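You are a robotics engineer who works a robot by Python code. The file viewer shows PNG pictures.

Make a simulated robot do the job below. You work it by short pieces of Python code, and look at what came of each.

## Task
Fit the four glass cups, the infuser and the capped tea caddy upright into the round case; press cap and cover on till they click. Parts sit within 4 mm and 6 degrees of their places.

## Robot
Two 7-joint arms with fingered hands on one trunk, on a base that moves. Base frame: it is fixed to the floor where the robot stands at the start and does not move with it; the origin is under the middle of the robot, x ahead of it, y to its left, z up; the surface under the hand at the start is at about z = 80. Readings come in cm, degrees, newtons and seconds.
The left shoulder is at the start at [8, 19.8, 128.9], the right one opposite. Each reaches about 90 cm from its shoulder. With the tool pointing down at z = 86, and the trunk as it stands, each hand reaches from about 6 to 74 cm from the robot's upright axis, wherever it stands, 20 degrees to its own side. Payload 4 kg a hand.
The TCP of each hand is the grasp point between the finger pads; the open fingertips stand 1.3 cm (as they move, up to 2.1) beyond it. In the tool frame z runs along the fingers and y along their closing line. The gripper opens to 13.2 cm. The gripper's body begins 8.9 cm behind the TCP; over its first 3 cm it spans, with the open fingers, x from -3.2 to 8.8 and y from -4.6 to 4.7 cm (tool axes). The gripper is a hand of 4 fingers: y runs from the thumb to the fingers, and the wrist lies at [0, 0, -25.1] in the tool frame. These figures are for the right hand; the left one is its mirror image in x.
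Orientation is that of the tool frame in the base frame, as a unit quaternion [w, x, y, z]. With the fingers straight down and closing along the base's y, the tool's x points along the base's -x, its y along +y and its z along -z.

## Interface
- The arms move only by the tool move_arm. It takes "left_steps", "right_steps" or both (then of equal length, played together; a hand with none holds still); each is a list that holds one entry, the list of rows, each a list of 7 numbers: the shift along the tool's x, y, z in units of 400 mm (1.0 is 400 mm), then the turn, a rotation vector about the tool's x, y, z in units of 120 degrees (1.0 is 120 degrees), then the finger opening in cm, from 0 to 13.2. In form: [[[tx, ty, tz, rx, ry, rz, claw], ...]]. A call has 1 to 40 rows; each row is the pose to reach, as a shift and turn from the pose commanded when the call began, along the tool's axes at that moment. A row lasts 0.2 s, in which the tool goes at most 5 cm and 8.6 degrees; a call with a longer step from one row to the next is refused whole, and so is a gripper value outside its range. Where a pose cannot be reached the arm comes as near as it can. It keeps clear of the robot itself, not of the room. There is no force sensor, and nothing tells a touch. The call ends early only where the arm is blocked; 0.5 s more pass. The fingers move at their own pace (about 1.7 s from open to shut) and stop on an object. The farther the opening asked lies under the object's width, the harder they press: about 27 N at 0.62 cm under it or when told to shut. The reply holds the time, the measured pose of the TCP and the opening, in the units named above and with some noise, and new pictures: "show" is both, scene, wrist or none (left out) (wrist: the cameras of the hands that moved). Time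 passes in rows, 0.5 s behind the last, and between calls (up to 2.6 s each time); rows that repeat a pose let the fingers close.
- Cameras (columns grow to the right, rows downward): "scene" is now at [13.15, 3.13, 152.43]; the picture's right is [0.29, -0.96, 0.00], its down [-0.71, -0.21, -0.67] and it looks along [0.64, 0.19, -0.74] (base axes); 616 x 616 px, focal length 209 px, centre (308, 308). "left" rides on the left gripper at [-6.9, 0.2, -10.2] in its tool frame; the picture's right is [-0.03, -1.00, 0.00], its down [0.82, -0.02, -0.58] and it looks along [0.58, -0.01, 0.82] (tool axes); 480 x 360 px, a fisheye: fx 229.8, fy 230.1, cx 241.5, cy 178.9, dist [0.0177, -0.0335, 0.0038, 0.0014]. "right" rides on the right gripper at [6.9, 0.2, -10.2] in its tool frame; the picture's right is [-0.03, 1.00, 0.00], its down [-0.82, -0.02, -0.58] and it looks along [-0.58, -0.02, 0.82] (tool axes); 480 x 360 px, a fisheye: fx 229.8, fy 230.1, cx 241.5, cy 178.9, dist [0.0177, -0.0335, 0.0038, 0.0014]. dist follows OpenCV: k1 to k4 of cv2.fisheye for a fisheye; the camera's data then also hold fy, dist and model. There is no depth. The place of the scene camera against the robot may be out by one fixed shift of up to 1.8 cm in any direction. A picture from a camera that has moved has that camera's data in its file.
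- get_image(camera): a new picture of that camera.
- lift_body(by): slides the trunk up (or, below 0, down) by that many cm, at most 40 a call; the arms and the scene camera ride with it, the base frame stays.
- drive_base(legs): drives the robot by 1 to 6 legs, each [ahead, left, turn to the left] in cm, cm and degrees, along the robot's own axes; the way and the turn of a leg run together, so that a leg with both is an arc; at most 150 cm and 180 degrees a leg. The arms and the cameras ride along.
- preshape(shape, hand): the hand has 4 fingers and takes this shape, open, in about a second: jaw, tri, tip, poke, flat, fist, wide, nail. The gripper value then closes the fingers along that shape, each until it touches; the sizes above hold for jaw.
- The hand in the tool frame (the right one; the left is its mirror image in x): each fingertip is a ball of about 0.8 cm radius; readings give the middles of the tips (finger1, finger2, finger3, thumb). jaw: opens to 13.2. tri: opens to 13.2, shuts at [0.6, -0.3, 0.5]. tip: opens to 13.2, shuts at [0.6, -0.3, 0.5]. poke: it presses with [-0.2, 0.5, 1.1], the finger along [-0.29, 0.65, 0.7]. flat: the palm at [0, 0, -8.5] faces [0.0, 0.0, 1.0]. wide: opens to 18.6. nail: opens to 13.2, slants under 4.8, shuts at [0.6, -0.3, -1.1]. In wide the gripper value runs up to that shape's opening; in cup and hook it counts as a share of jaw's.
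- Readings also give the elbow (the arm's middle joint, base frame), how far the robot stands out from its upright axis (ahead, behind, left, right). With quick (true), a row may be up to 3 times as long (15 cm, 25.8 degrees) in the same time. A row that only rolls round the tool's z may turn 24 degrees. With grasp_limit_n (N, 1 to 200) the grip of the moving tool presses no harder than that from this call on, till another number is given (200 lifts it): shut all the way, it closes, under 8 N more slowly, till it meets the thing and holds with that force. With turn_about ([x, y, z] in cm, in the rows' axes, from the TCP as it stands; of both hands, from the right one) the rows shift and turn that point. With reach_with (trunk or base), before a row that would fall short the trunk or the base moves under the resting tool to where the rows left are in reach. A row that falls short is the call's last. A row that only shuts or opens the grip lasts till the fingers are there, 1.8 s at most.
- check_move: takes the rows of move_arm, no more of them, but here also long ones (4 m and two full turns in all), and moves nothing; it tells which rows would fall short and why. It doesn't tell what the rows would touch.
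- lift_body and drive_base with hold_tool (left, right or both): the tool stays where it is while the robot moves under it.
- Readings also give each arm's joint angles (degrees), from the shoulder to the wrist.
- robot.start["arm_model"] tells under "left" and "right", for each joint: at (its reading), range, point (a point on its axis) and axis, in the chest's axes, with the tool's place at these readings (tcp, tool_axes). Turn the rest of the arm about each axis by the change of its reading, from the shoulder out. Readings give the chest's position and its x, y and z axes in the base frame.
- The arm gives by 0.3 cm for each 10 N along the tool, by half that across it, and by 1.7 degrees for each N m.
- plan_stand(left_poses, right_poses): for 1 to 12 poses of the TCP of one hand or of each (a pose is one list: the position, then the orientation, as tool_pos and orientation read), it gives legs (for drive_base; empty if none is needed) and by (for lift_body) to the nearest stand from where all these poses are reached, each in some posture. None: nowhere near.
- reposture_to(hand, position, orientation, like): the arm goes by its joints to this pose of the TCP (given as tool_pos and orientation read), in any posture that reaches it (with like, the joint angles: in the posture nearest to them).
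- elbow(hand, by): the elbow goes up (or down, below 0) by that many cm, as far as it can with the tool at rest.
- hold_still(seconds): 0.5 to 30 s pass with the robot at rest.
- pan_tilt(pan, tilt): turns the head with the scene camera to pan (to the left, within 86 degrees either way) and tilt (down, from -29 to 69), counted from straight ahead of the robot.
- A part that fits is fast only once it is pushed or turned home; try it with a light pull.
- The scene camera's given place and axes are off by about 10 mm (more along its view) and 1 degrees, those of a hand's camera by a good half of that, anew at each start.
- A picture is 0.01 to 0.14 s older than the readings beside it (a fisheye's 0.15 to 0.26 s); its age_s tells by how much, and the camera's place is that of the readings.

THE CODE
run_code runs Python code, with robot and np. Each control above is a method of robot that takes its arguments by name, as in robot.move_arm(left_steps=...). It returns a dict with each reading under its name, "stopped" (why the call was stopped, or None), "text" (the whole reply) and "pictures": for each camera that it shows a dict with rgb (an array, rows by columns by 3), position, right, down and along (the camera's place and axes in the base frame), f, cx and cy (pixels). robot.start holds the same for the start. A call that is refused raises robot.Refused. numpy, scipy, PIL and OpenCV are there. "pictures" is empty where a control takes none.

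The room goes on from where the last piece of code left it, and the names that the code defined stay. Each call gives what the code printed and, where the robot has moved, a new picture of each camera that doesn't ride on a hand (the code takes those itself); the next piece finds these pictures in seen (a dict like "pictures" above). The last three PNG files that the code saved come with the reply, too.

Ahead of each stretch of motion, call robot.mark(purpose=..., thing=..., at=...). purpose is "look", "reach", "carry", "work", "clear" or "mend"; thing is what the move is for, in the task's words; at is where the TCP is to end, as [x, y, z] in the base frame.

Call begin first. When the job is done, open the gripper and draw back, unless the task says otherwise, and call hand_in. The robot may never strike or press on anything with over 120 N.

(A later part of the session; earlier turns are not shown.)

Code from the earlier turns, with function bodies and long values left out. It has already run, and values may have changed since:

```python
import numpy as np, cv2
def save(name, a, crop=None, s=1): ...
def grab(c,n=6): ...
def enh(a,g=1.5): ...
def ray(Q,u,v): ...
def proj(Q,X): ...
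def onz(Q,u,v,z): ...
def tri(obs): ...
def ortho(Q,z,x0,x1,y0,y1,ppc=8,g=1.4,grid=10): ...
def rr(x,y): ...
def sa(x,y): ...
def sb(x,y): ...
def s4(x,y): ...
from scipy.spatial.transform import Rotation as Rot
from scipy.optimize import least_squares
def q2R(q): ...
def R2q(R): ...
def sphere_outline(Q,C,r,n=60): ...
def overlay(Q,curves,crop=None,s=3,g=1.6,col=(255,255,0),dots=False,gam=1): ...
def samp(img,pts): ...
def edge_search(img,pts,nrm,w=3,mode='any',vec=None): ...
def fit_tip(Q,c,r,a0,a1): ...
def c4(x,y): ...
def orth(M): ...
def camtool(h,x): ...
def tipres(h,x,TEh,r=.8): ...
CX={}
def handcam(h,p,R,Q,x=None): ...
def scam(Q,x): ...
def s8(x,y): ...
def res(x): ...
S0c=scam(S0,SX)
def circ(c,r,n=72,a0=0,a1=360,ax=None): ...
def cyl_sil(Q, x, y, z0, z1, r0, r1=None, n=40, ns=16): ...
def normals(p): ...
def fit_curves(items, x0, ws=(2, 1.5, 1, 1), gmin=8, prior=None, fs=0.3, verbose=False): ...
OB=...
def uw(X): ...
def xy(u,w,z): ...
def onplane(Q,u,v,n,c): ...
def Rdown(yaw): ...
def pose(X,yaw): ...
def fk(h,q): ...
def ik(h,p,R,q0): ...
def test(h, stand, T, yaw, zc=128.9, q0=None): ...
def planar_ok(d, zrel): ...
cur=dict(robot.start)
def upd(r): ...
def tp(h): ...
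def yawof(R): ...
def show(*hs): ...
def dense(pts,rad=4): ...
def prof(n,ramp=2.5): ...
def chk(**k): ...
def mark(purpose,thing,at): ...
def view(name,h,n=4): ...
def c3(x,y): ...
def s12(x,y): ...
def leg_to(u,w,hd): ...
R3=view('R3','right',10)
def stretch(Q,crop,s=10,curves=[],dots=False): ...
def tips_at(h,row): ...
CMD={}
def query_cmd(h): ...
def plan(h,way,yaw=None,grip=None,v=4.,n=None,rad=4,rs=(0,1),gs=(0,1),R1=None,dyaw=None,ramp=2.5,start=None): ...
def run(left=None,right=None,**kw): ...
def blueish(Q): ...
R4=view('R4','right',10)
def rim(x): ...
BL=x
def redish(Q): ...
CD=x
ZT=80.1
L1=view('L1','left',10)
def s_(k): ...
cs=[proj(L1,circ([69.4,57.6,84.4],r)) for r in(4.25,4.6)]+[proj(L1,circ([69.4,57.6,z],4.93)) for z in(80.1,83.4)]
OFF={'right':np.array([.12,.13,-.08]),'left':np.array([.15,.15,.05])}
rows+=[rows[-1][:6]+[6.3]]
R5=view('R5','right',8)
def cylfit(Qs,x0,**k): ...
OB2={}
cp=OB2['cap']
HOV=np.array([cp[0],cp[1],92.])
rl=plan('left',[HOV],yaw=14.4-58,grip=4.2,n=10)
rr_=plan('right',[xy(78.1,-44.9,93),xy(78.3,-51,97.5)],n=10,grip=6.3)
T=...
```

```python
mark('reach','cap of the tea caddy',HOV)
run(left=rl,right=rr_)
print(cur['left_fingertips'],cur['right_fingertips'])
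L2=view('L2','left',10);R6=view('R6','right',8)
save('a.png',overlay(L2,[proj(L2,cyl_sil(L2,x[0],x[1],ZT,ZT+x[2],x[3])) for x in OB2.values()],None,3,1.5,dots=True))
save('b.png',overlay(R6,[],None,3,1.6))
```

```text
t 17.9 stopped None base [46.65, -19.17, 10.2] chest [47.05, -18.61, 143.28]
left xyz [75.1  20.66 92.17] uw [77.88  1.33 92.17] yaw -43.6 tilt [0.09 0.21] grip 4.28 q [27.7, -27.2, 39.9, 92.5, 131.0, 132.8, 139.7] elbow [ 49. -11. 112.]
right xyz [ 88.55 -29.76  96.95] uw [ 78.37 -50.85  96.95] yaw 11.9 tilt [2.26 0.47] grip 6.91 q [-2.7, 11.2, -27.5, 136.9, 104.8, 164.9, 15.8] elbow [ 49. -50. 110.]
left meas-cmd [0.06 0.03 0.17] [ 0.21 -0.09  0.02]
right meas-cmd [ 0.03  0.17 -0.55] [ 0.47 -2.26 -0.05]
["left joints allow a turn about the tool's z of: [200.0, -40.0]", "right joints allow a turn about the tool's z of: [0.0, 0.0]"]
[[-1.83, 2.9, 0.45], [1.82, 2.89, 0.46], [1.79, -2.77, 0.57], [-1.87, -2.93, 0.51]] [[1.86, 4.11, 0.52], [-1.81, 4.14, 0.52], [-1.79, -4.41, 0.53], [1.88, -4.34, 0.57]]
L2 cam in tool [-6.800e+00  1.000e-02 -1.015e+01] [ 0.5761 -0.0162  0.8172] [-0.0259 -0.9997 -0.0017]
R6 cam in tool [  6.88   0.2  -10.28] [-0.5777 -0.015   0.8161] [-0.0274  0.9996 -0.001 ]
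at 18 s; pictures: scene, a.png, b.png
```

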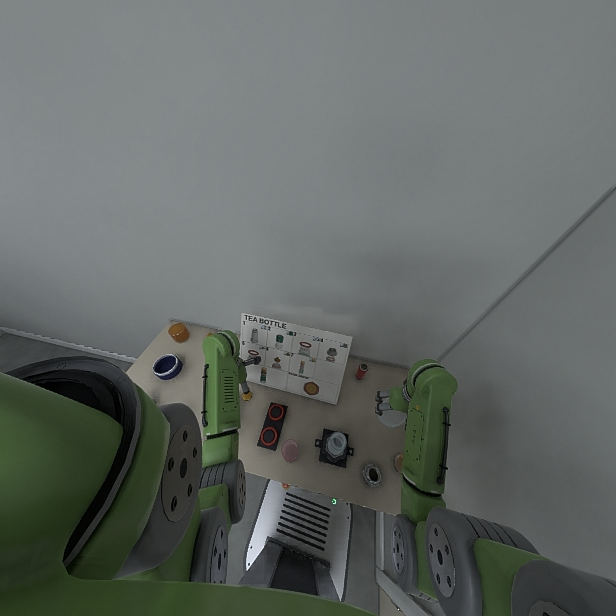

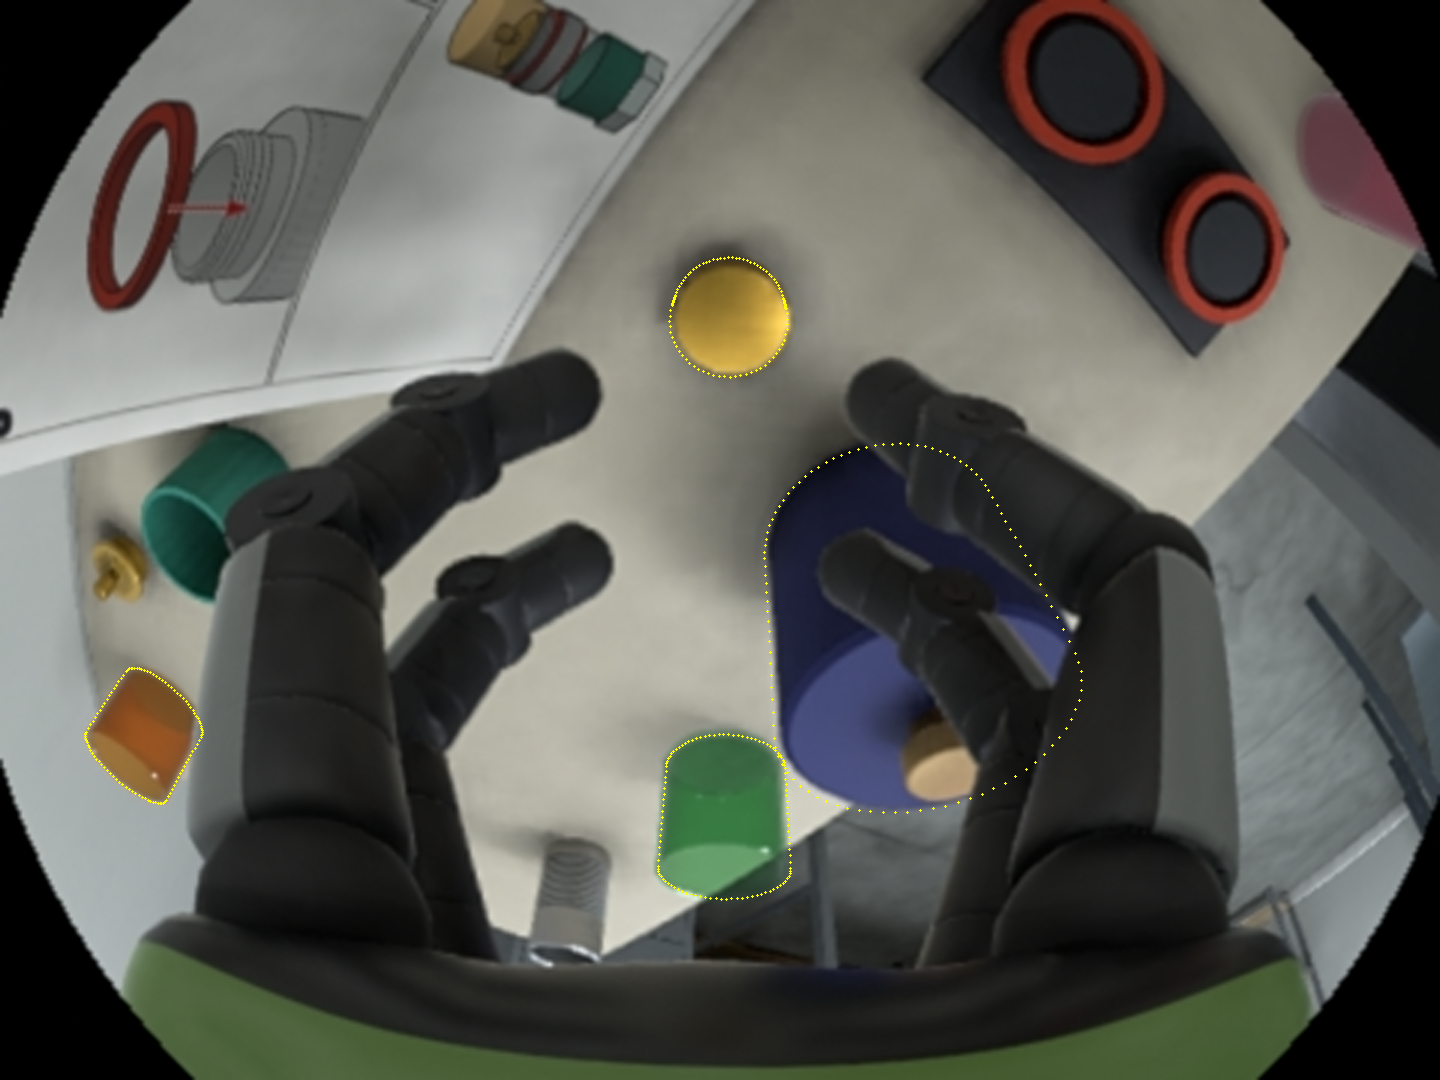

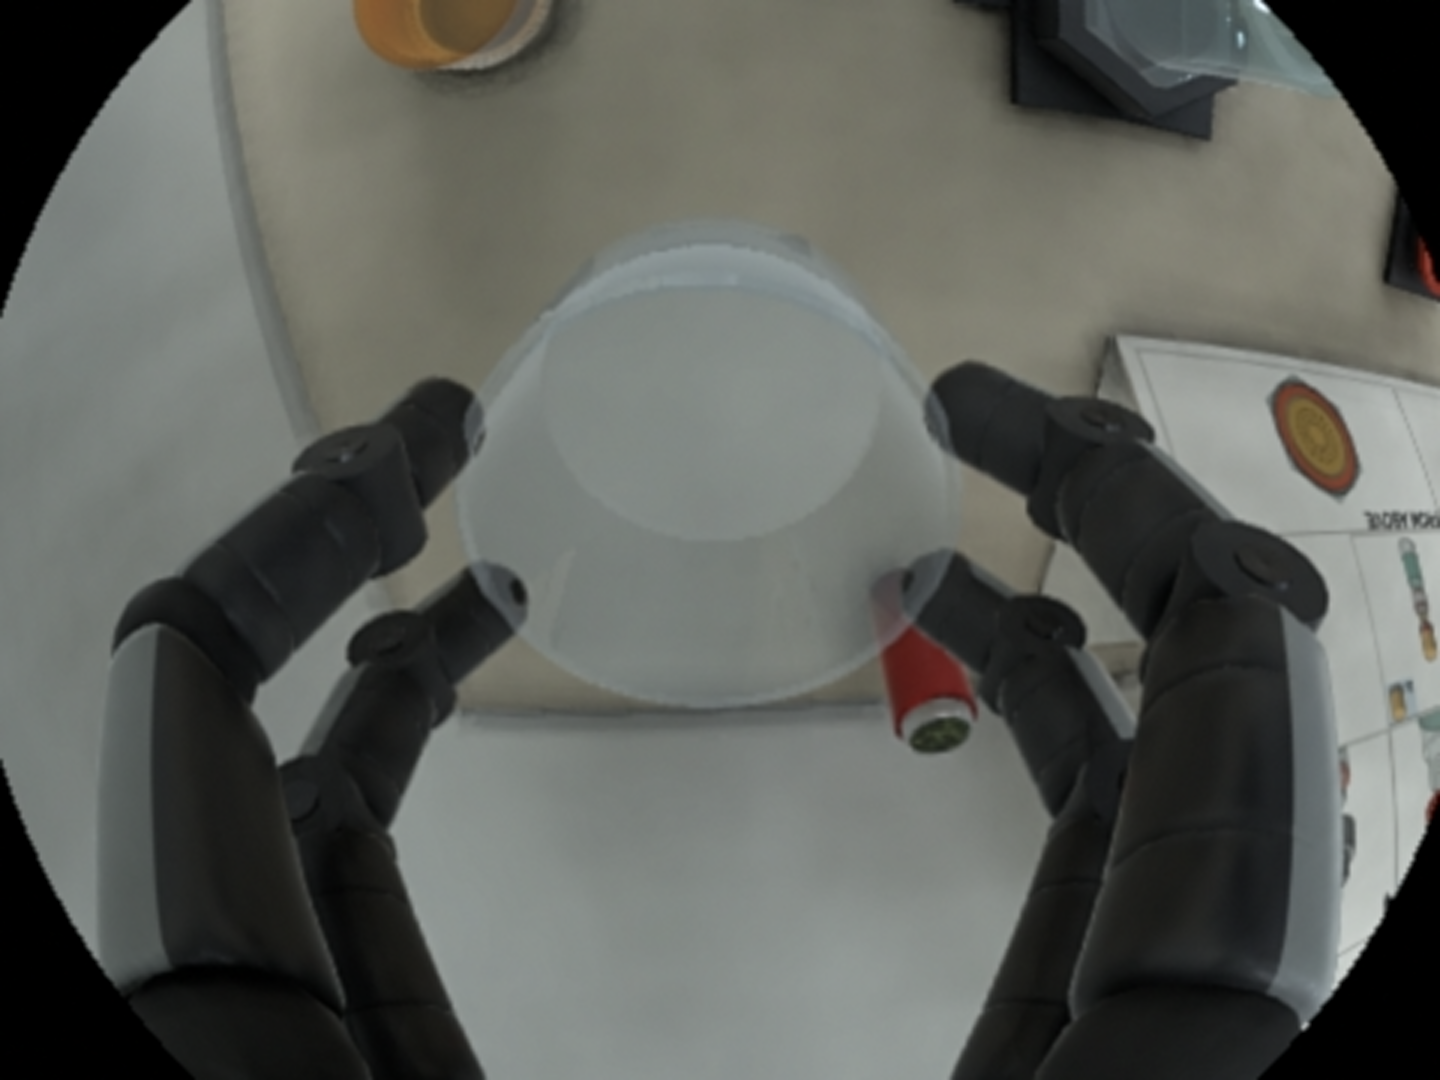

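```python
C=camtool('left',CX['left'])
for nm,px,xx in [('mid joint L',(290,500),-2.8),('outer L',(225,565),-2.0),('dist joint L',(437,392),-2.6),('outer R',(1212,580),-2.0),('outer R low',(1238,860),-2.0),('dist joint R',(975,415),-2.6)]:
    print(nm,np.round(onplane(C,*c3(*px),np.array([1.,0,0]),xx),1))
it=[(Q,(lambda x,Q=Q:cyl_sil(Q,x[0],x[1],x[4],x[2],x[3]))) for Q in (L1,L2)]
x,e=fit_curves(it,[75.04,20.63,81.3,1.85,80.1],verbose=True);print(x);CP=x
print(cylfit([L2],[75.04,20.63,1.2,1.85],verbose=True))
save('a.png',stretch(L2,(215,78,272,135),16,[proj(L2,cyl_sil(L2,x[0],x[1],x[4],x[2],x[3]))],dots=True))
print('table z from tray corner / poster corner',tri([(L1,*c3(888,262)),(L2,*c3(500,367))]))
```

```text
mid joint L [-2.8  4.9 -4.6]
outer L [-2.   6.2 -4.9]
dist joint L [-2.6  4.4 -1.2]
outer R [-2.  -6.3 -4.6]
outer R low [-2.  -4.4 -8.5]
dist joint R [-2.6 -3.7 -1.5]
n [106, 98] mad 0.191
[74.97868146 20.5402205  81.26490617  1.7941954  79.67895053]
code8:9: RuntimeWarning: invalid value encountered in arccos
  d=Q['position'][:2]-[x,y];D=np.linalg.norm(d);a=np.degrees(np.arctan2(d[1],d[0]));b=np.degrees(np.arccos(min(r0/D,.999)))
n [95] mad 0.107
[75.10655518 20.42884786  1.73989384  1.73727159]
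table z from tray corner / poster corner (array([79.12463895, 27.94130923, 80.00668361]), [array([ 0. , -0.1]), array([0. , 0.1])])
at 18 s; pictures: a.png
```

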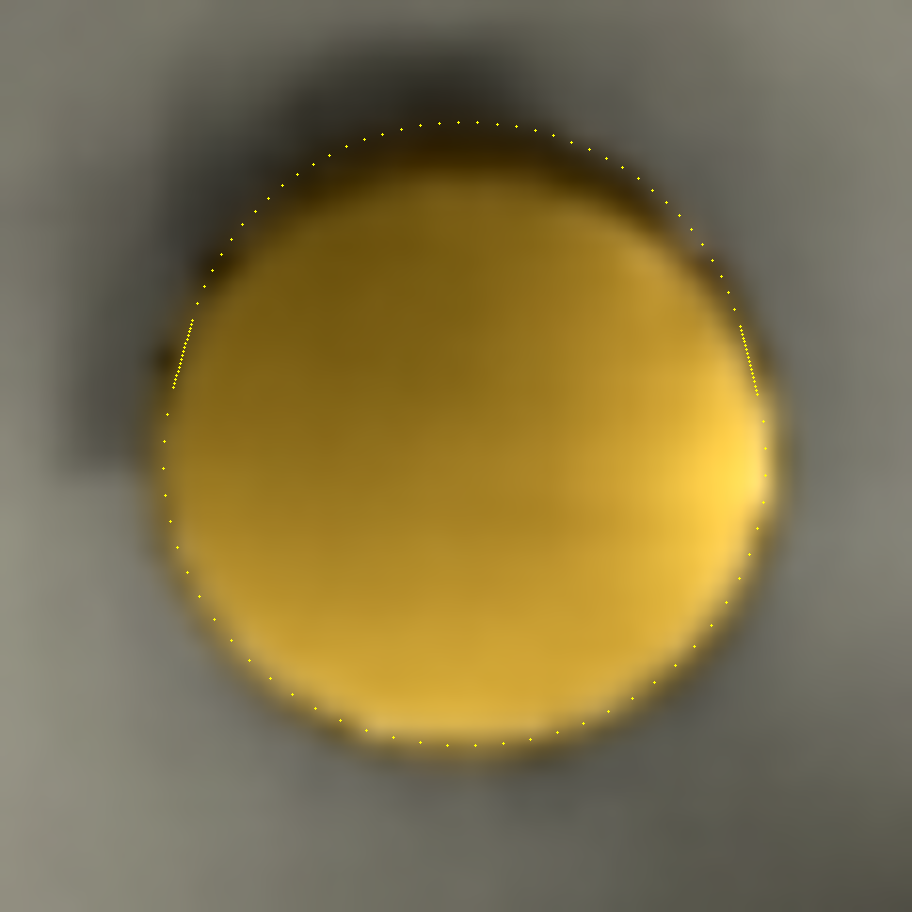

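```python
T=np.array([75.01,20.55,81.42]);OFF['left']=np.array([.07,.05,.12])
rows=plan('left',[T-OFF['left']],grip=3.8,n=6,gs=(0,.5))
rows+=[rows[-1][:6]+[0.4]]
mark('reach','cap of the tea caddy',T)
run(left=rows,grasp_limit_n=25)
print(cur['left_fingertips'])
L3=view('L3','left',10)
save('a.png',overlay(L3,[proj(L3,cyl_sil(L3,CP[0],CP[1],80.05,81.35,1.8))],(150,90,330,230),7,1.8,dots=True))
```

```text
t 20.7 stopped None base [46.65, -19.17, 10.2] chest [47.05, -18.62, 143.28]
left xyz [74.99 20.43 81.4 ] uw [77.71  1.14 81.4 ] yaw -43.5 tilt [-0.21  0.08] grip 1.57 q [27.3, -18.7, 23.3, 84.1, 145.6, 107.5, 154.6] elbow [ 50. -10. 111.]
left meas-cmd [ 0.05 -0.07  0.1 ] [0.09 0.21 0.06]
["left joints allow a turn about the tool's z of: [330.0, -10.0]"]
[[-1.82, 1.3, 0.5], [1.76, 1.63, 0.4], [1.81, -1.66, 0.48], [-1.87, -1.18, 0.44]]
L3 cam in tool [ -6.79   0.11 -10.21] [ 0.5765 -0.0136  0.817 ] [-0.0247 -0.9997  0.001 ]
at 21 s; pictures: scene, a.png
```

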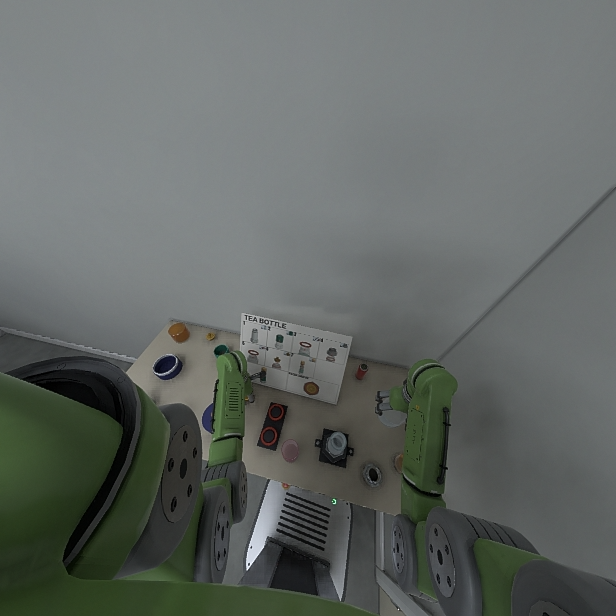

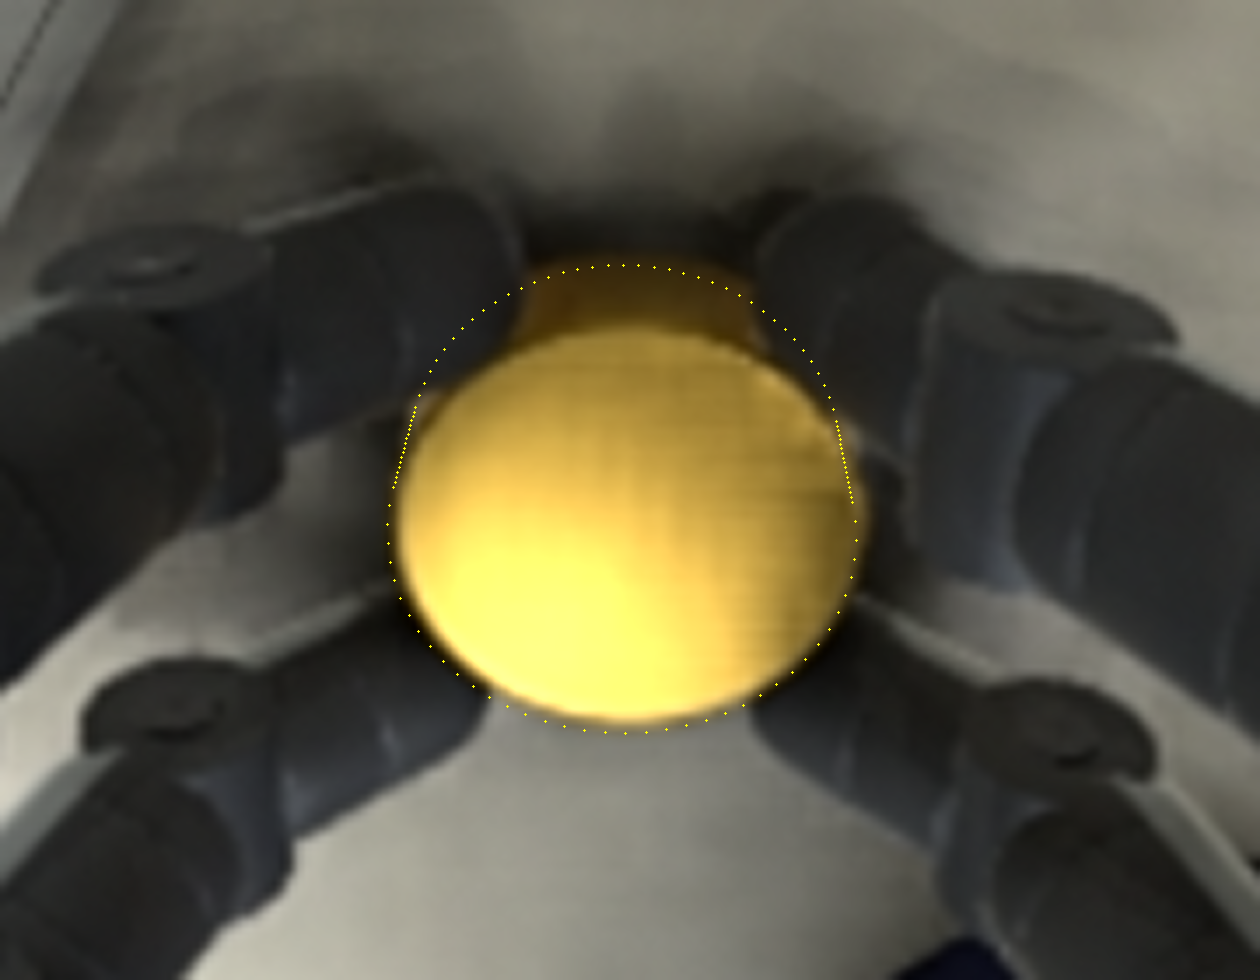

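```python
print(cur['stands out'])
way=[CMD['left'][0]+[0,0,11],xy(84,-15,101),xy(87,-33,103),xy(91,-40.5,102.5)]
rl=plan('left',way,yaw=14.4-113,n=21,rs=(.15,.95),rad=6)
rr_=plan('right',[xy(77.5,-57,95.8)],n=8);rr_+=[rr_[-1]]*(len(rl)-len(rr_))
chk(left=rl,right=rr_)
p0,R0_=CMD['left'];q=np.array(cur['left_joint angles']);cR=Rot.from_euler('z',cur['robot x, y, heading'][2],degrees=True).as_matrix()
for w in rl[::3]:
    w=np.array(w);p=p0+R0_@w[:3]*40;R=R0_@Rot.from_rotvec(np.radians(w[3:6]*120)).as_matrix()
    q,err=ik('left',cR.T@(p-cur['chest position']),cR.T@R,q);print(np.round(uw(p),1),np.round(yawof(R)-14.4),np.round(q),round(err,2))
```

```text
[43.7, 27.5, 39.2, 27.5]
[21, 21] right hand would fall short: row 2, 3, 4, 5 (row 2: joint 3, 6 at its end (1 is at the shoulder); short by 1.0 cm and 2.0 degrees; another posture of the arm reaches the last pose; with reach_with the robot looks for a place from which the rows are in reach)
left fingertips at the last pose, as now bent (base frame): [[99.2, -18.5, 102.1], [100.1, -15.0, 102.1], [96.9, -14.5, 102.0], [96.7, -18.3, 102.1]]
right fingertips at the last pose, as now bent (base frame): [[86.6, -32.3, 95.3], [90.1, -31.5, 95.3], [91.9, -39.8, 95.3], [88.3, -40.6, 95.3]]
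[77.7  1.2 81.9] -58.0 [ 28. -19.  24.  84. 145. 108. 154.] 0.0
[77.9  0.7 89.7] -58.0 [ 27. -25.  36.  91. 135. 127. 145.] 0.0
[80.1 -5.1 95.7] -69.0 [ 15. -30.  49.  90. 125. 141. 136.] 0.0
[ 83.  -12.7  99.6] -80.0 [  1. -28.  59.  83. 118. 150. 132.] 0.0
[ 85.  -21.2 101.7] -91.0 [-12. -22.  62.  75. 115. 153. 131.] 0.0
[ 86.6 -30.  102.6] -102.0 [-24. -10.  58.  66. 116. 153. 131.] 0.0
[ 89.9 -38.4 102.6] -113.0 [-31.  10.  46.  56. 123. 144. 135.] 0.0
at 21 s; pictures: scene
```

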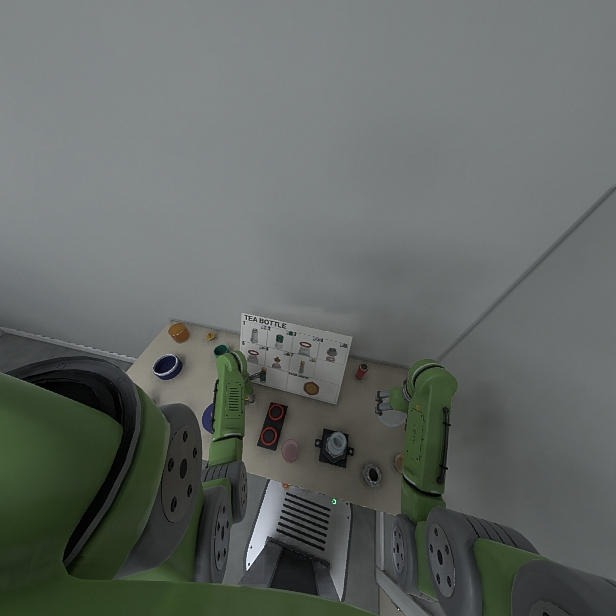

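```python
p=CMD['right'][0].copy();p[2]=95.4
r1=plan('right',[p],n=1);r2=plan('right',[xy(77.5,-57,95.4)],n=7,start=(p,Rdown(yawof(CMD['right'][1]))))
rr_=r1+r2;rr_+=[rr_[-1]]*(len(rl)-len(rr_))
t=robot.check_move(left_steps=[rl],right_steps=[rr_])['text'];print(t[:200])
if t.startswith('every row'):
    mark('carry','cap of the tea caddy',way[-1])
    run(left=rl,right=rr_);print(cur['stands out'],cur['left_fingertips'])
    L4=view('L4','left',10)
    save('a.png',overlay(L4,[proj(L4,cyl_sil(L4,CD[0],CD[1],ZT,88.1,1.75)),proj(L4,circ([CD[0],CD[1],89.1],1.31))],None,3,1.6,dots=True))
```

```text
right hand would fall short: row 1 (row 1: joint 3, 6 at its end (1 is at the shoulder); short by 2.0 cm and 2.0 degrees; another posture of the arm reaches the last pose; with reach_with the robot lo
at 21 s; pictures: scene
```

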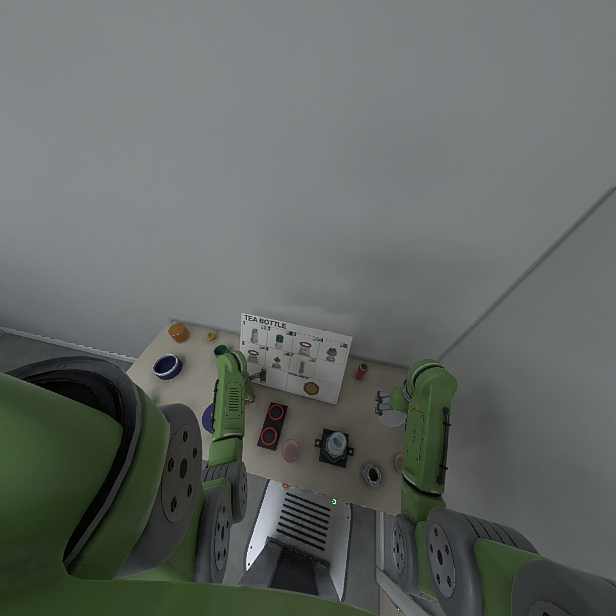

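```python
query_cmd('right')
for zz in (96.5,95.4,94.5,93.5):
  for n in (1,3):
    p=CMD['right'][0].copy();p[2]=zz
    r1=plan('right',[p],n=n);r2=plan('right',[xy(77.5,-57,zz)],n=7,start=(p,Rdown(yawof(CMD['right'][1]))))
    print(zz,n,robot.check_move(right_steps=[r1+r2])['text'].split('\n')[0][:150])
for T in [(80,-57,95.5),(81,-57,96.5),(82,-57,97.5)]:
    print(T,robot.check_move(right_steps=[plan('right',[xy(*T)],n=5)])['text'].split('\n')[0][:150])
# my own model: highest upright TCP in this posture
for d in (24,28,32,36,40,43,46,50,54):
    def r(x):
        q=np.array([0,x[0],-26,x[1],105.6,164,x[2]]);a,B,_=fk('right',q);return np.r_[a[0]-7.6-d,Rot.from_matrix(B@Rdown(0).T).as_rotvec()[1:]*30]
    f=least_squares(r,[20,120,15]);print(d,np.round(f.x),round(fk('right',[0,f.x[0],-26,f.x[1],105.6,164,f.x[2]])[0][2]+143.3,1))
```

```text
right cmd [ 88.49 -29.92  97.54] yaw 12.01 tilt [0. 0.] meas-cmd [ 0.07  0.15 -0.58]
96.5 1 right hand would fall short: row 1, 2, 3, 4, 5, 6, 7, 8 (row 1: joint 3, 6 at its end (1 is at the shoulder); short by 0.9 cm and 2.0 degrees; another
96.5 3 right hand would fall short: row 2, 3, 4, 5, 6, 7, 8, 9, 10 (row 2: joint 3, 6 at its end (1 is at the shoulder); short by 0.7 cm and 2.0 degrees; ano
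95.4 1 right hand would fall short: row 1 (row 1: joint 3, 6 at its end (1 is at the shoulder); short by 2.0 cm and 2.0 degrees; another posture of the arm r
95.4 3 right hand would fall short: row 1 (row 1: joint 3, 6 at its end (1 is at the shoulder); short by 0.3 cm and 2.0 degrees; another posture of the arm r
94.5 1 right hand would fall short: row 1 (row 1: joint 3, 6 at its end (1 is at the shoulder); short by 2.9 cm and 2.0 degrees; another posture of the arm r
94.5 3 right hand would fall short: row 1 (row 1: joint 3, 6 at its end (1 is at the shoulder); short by 0.5 cm and 2.0 degrees; another posture of the arm r
93.5 1 right hand would fall short: row 1 (row 1: joint 3, 6 at its end (1 is at the shoulder); short by 3.9 cm and 2.0 degrees; another posture of the arm r
93.5 3 right hand would fall short: row 1 (row 1: joint 3, 6 at its end (1 is at the shoulder); short by 0.7 cm and 2.0 degrees; another posture of the arm r
(80, -57, 95.5) right hand would fall short: row 1, 2 (row 1: joint 3, 6 at its end (1 is at the shoulder); short by 0.5 cm and 2.0 degrees; another posture of the ar
(81, -57, 96.5) right hand would fall short: row 1, 2, 3, 4 (row 1: joint 3, 6 at its end (1 is at the shoulder); short by 0.5 cm and 2.0 degrees; another posture of 
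(82, -57, 97.5) right hand would fall short: row 1, 2, 3, 4, 5 (row 1: joint 3, 6 at its end (1 is at the shoulder); short by 0.6 cm and 2.0 degrees; another posture 
24 [ -1. 145.  16.] 96.0
28 [  6. 138.  16.] 95.6
32 [ 13. 131.  16.] 95.8
36 [ 19. 124.  16.] 96.4
40 [ 27. 117.  16.] 97.6
43 [ 32. 112.  16.] 98.8
46 [ 38. 106.  16.] 100.4
50 [46. 98. 16.] 103.2
54 [56. 88. 16.] 107.1
at 21 s; pictures: scene
```

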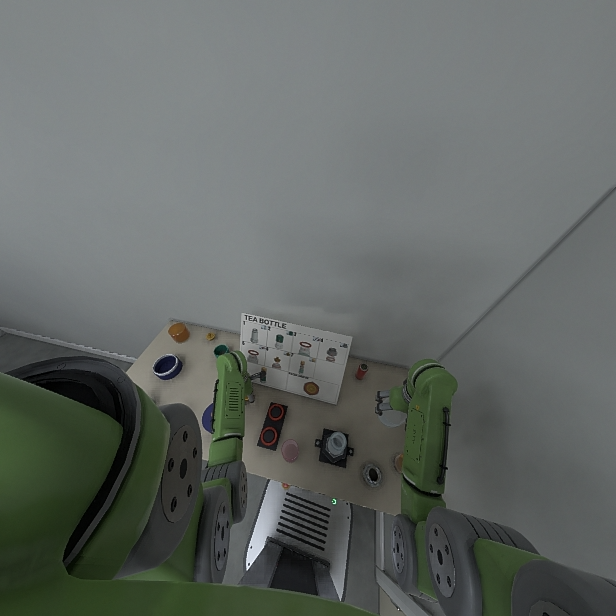

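```python
pm,Rm=tp('right');pm=pm-[.06,.15,-.05]
rr_=plan('right',[pm+[0,-1,-2],xy(77.5,-57,95)],n=8,start=(pm,Rm),rs=(0,.5));rr_+=[rr_[-1]]*(len(rl)-len(rr_))
t=robot.check_move(left_steps=[rl],right_steps=[rr_])['text'];print(t[:200])
if t.startswith('every row'):
    mark('carry','cap of the tea caddy',way[-1])
    run(left=rl,right=rr_);print(cur['stands out'],cur['left_fingertips'])
    L4=view('L4','left',10)
    save('a.png',overlay(L4,[proj(L4,cyl_sil(L4,CD[0],CD[1],ZT,88.1,1.75)),proj(L4,circ([CD[0],CD[1],89.1],1.31))],None,3,1.6,dots=True))
```

```text
every row is in reach
left fingertips at the last pose, as now bent (base frame): [[99.2, -18.5, 102.1], [100.1, -15.0, 102.1], [96.9, -14.5, 102.0], [96.7, -18.3, 102.1]]
right fingertips at the last
t 26.2 stopped None base [46.65, -19.17, 10.2] chest [47.1, -18.82, 143.27]
left xyz [ 98.13 -16.53 102.53] uw [ 90.94 -40.41 102.53] yaw -98.4 tilt [ 0.07 -0.09] grip 1.13 q [-31.9, 14.8, 42.3, 52.4, 125.5, 140.7, 138.7] elbow [ 67. -23. 121.]
right xyz [ 89.29 -35.98  95.05] uw [ 77.54 -57.06  95.05] yaw 11.9 tilt [0.22 0.14] grip 6.93 q [8.5, 10.2, -25.6, 132.5, 110.6, 158.7, 10.3] elbow [ 49. -50. 110.]
left meas-cmd [-0.08  0.07  0.03] [-0.09 -0.07  0.16]
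right meas-cmd [ 0.05 -0.04  0.05] [ 0.14 -0.22 -0.01]
["left joints allow a turn about the tool's z of: [320.0, -40.0]", "right joints allow a turn about the tool's z of: [160.0, -180.0]"]
[57.1, 27.5, 29.0, 31.8] [[-1.79, 0.95, 0.22], [1.76, 1.13, 0.32], [1.82, -1.89, 0.51], [-2.02, 0.18, -0.18]]
L4 cam in tool [ -6.96   0.23 -10.08] [ 0.5795 -0.0146  0.8148] [-0.0238 -0.9997 -0.001 ]
at 26 s; pictures: scene, a.png
```

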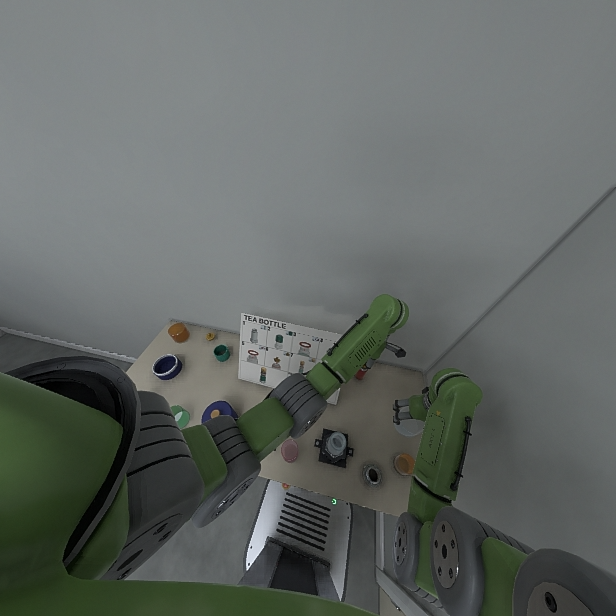

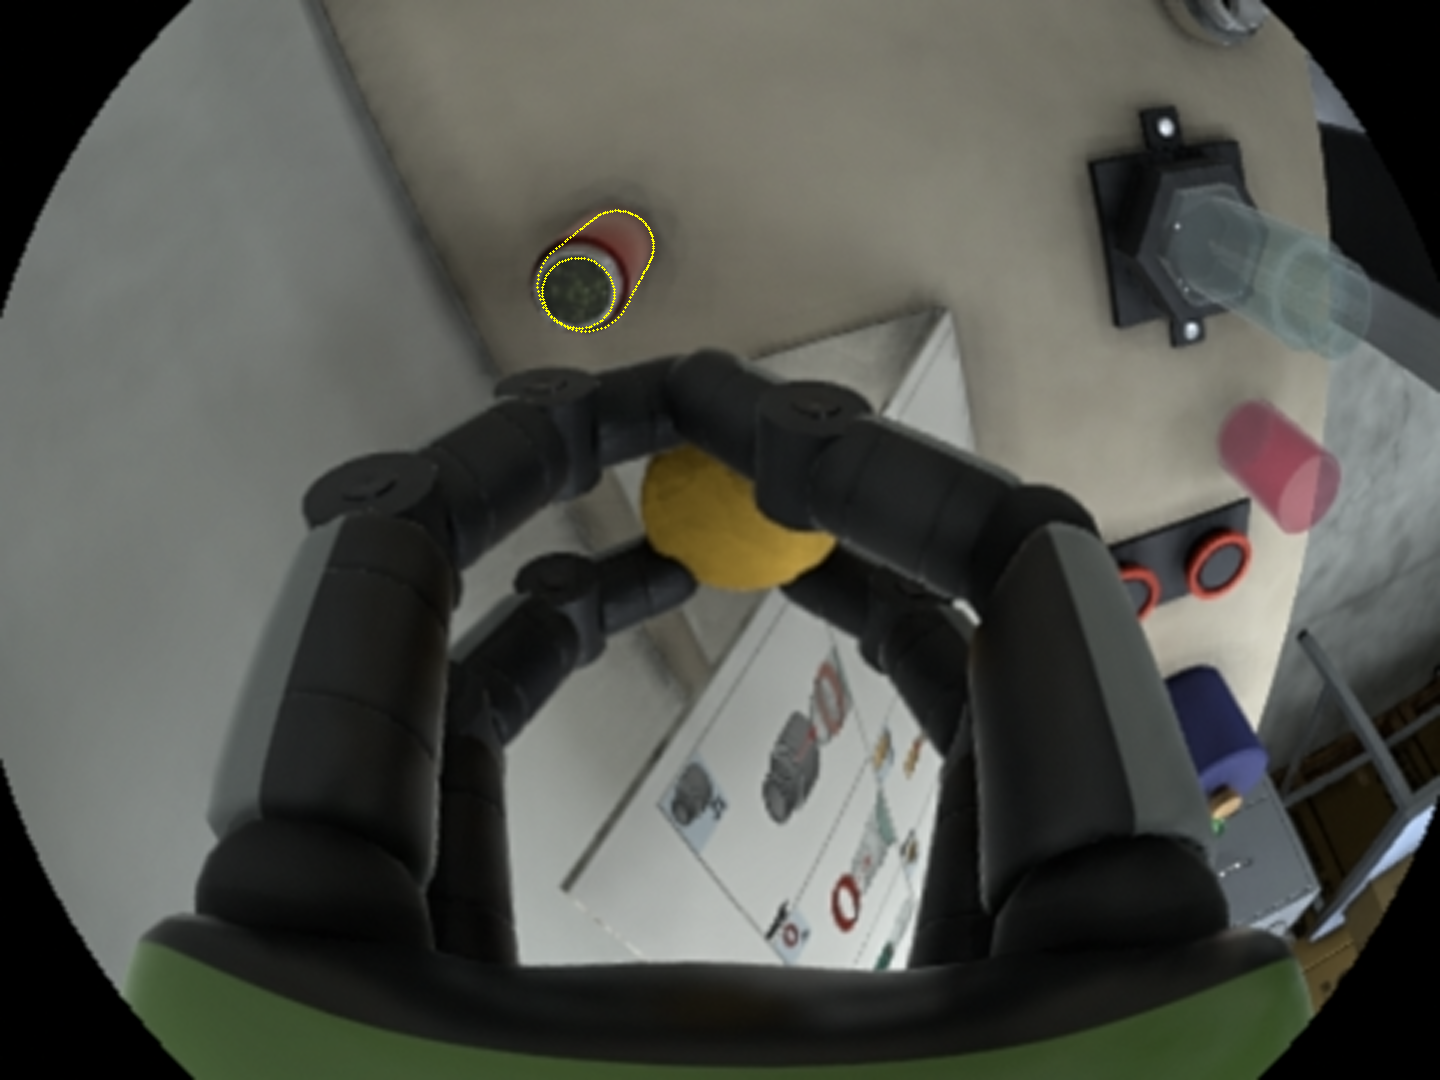

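```python
L4=view('L4','left',16)
save('a.png',overlay(L4,[],(185,105,310,225),10,2.2,gam=.7))
S3=view('S3','scene',10);save('b.png',stretch(S3,(335,310,425,400),12))
CL=camtool('left',CX['left']);CL['f32']=L4['f32']
def yel(Q):
    a=Q['f32'];return (a[...,0]-a[...,2])
m=yel(L4);print(m[170,240],m[130,240])
save('c.png',np.clip(cv2.resize(m[105:225,185:310],None,fx=8,fy=8,interpolation=cv2.INTER_CUBIC)*3+40,0,255).astype(np.uint8))
```

```text
L4 cam in tool [ -6.96   0.23 -10.08] [ 0.5795 -0.0146  0.8148] [-0.0238 -0.9997 -0.001 ]
49.6875 -0.9375
at 26 s; pictures: a.png, b.png, c.png
```

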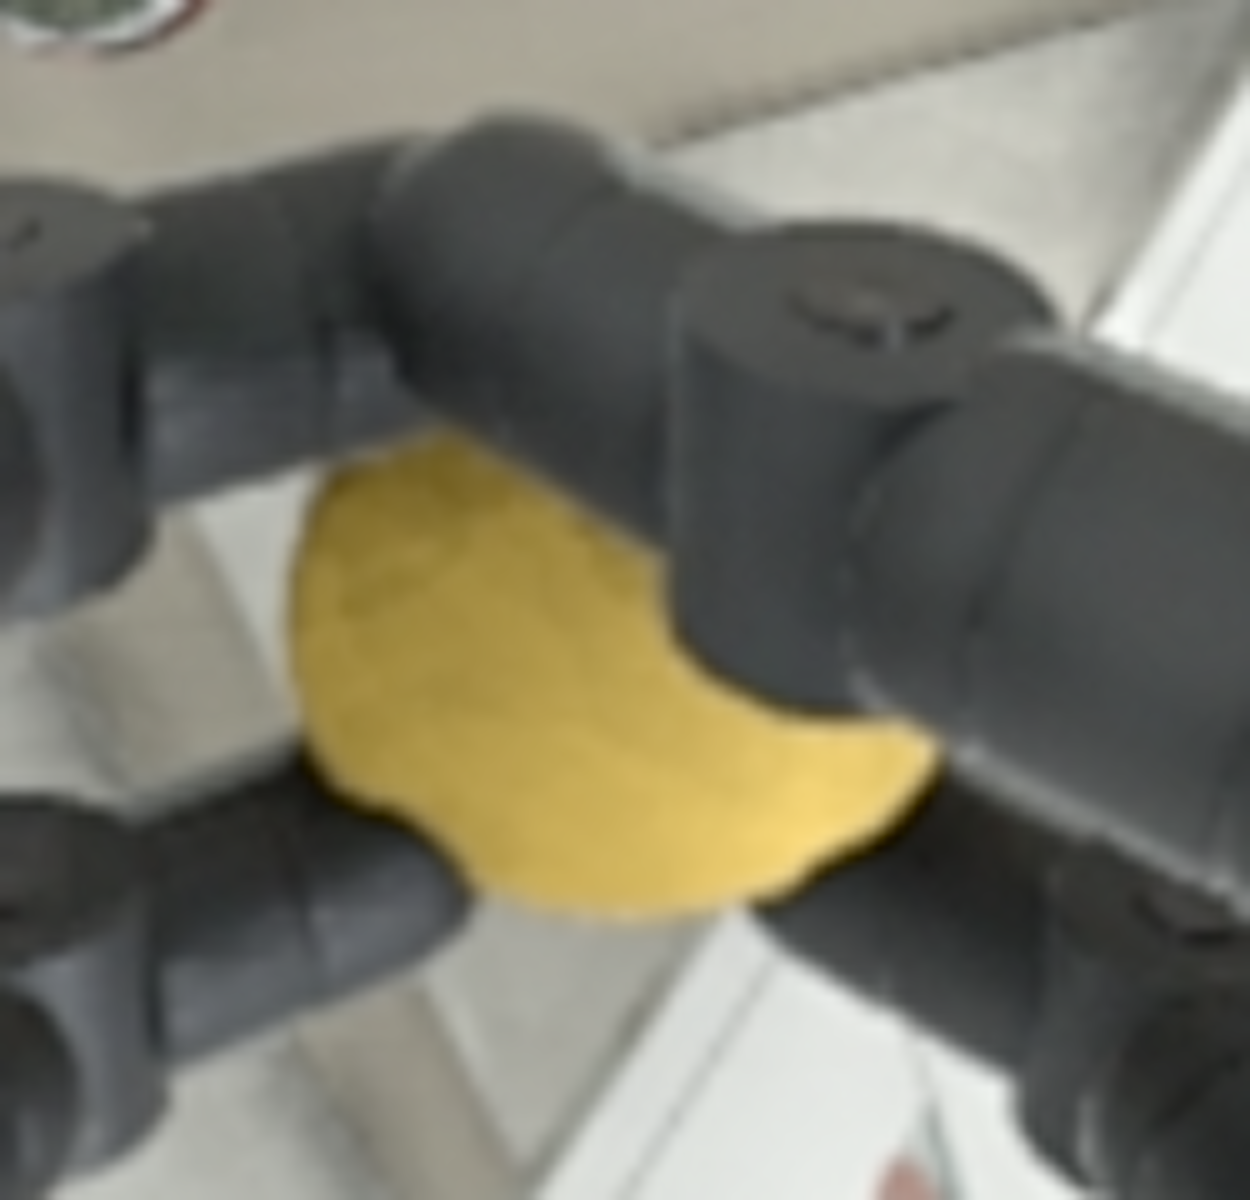

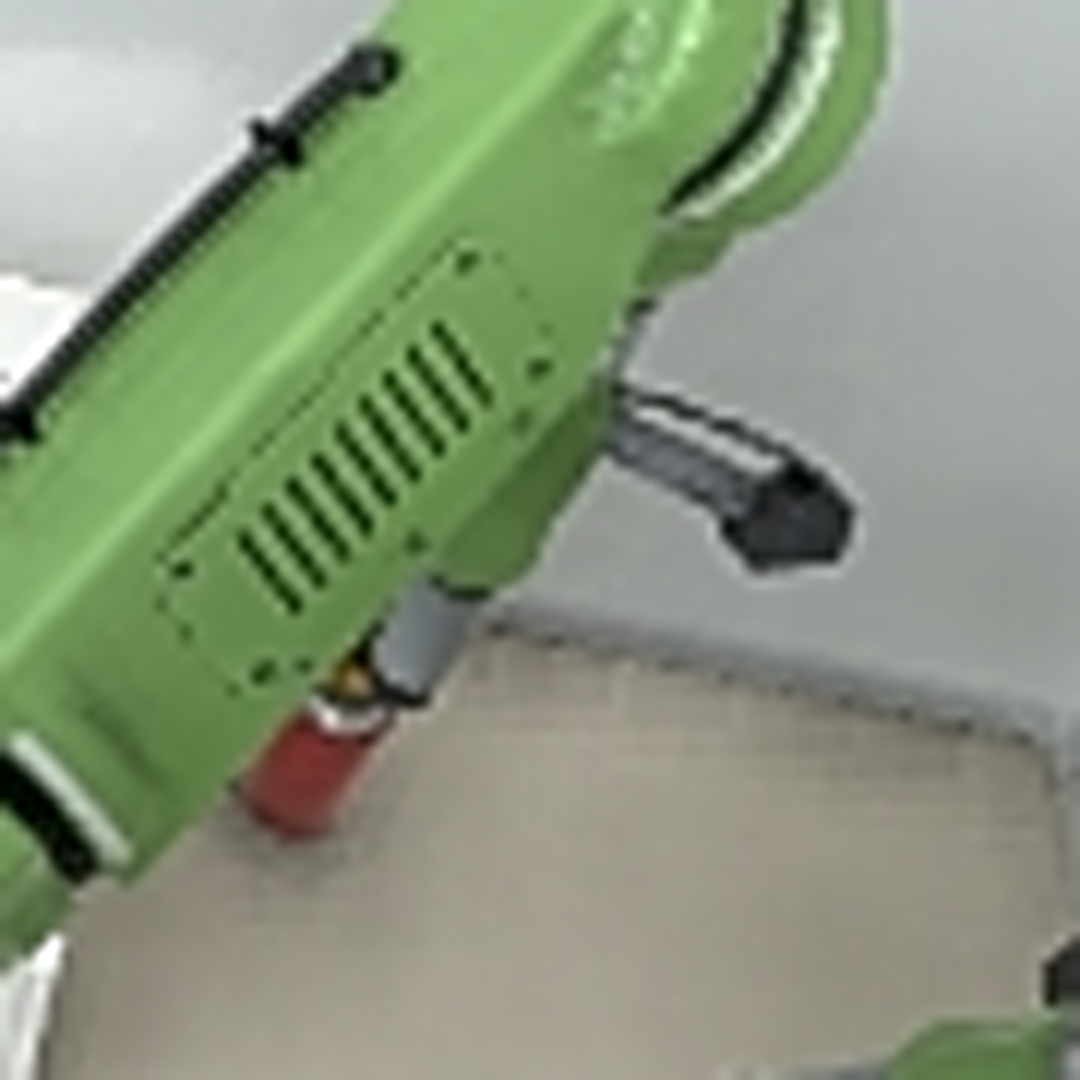

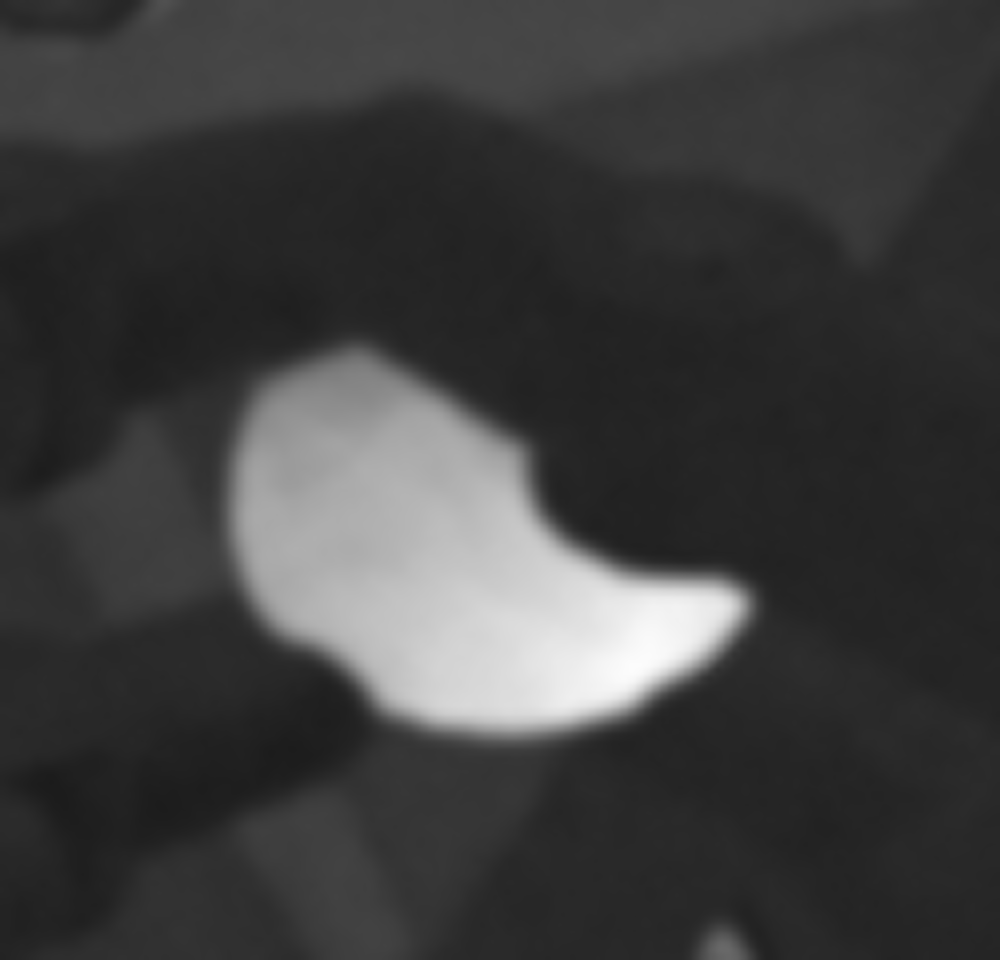

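```python
def a10(x,y): return (185+(x+.5)/10-.5,105+(y+.5)/10-.5)
segs=[[(325,475),(303,520),(292,580),(291,640),(296,700),(312,745)],[(490,890),(540,908),(600,917),(660,915),(720,905),(770,892)],[(860,848),(895,818),(922,785)]]
E=[]
for s in segs:
    p=np.array([a10(*q) for q in s]);n=normals(p);e,g,ok=edge_search(yel(L4)[...,None],p,n,1.5);E.append(e)
E=np.vstack(E)
def capres(x,Rr=1.8):
    ax=Rot.from_rotvec([x[3],x[4],0]).as_matrix();nn=ax[:,2]
    d=ray(CL,E[:,0],E[:,1]);t=((x[:3]-CL['position'])@nn)/(d@nn);X=CL['position']+d*t[:,None]
    return (np.linalg.norm(X-x[:3],axis=1)-Rr)*18
# cap as first gripped
CL3=camtool('left',CX['left']);CL3['f32']=L3['f32']
x3,e3=fit_curves([(CL3,lambda x:circ(x[:3],x[3]),{'img':yel(L3)[...,None],'gmin':8})],[.1,0,.05,1.8],prior=lambda x:[(x[2]-.05)*30],verbose=True);print('first grip',x3)
for x0 in ([0,-.2,.6,0,0],[0,-.2,.6,.3,.3],[0,-.2,.6,-.3,-.3],[0,-.2,.6,-.3,.3],[0,-.2,.6,.3,-.3]):
    f=least_squares(lambda x:capres(x,x3[3]),x0);x=f.x;print(np.round(x[:3],2),np.round(np.degrees(x[3:]),1),np.round(np.abs(f.fun).mean(),2))
    ax=Rot.from_rotvec([x[3],x[4],0]).as_matrix()
    tl=(np.array(cur['left_fingertips'])-x[:3])@ax;print('   tips r,h',np.round(np.c_[np.hypot(tl[:,0],tl[:,1]),tl[:,2]],2).tolist())
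```

```text
n [61] mad 0.103
first grip [-0.0227171  0.015095   0.05       1.7812117]
[-0.22 -0.44 -0.49] [-1.6  0.2] 0.12
   tips r,h [[2.08, 0.74], [2.51, 0.85], [2.52, 0.96], [1.9, 0.32]]
[-0.22 -0.44 -0.49] [-1.6  0.2] 0.12
   tips r,h [[2.08, 0.74], [2.51, 0.85], [2.52, 0.96], [1.9, 0.32]]
[-0.22 -0.44 -0.49] [-1.6  0.2] 0.12
   tips r,h [[2.08, 0.74], [2.51, 0.85], [2.52, 0.96], [1.9, 0.32]]
[-0.22 -0.44 -0.49] [-1.6  0.2] 0.12
   tips r,h [[2.08, 0.74], [2.51, 0.85], [2.52, 0.96], [1.9, 0.32]]
[-0.22 -0.44 -0.49] [-1.6  0.2] 0.12
   tips r,h [[2.08, 0.74], [2.51, 0.85], [2.52, 0.96], [1.9, 0.32]]
at 26 s; pictures: none, as the robot has not moved
```

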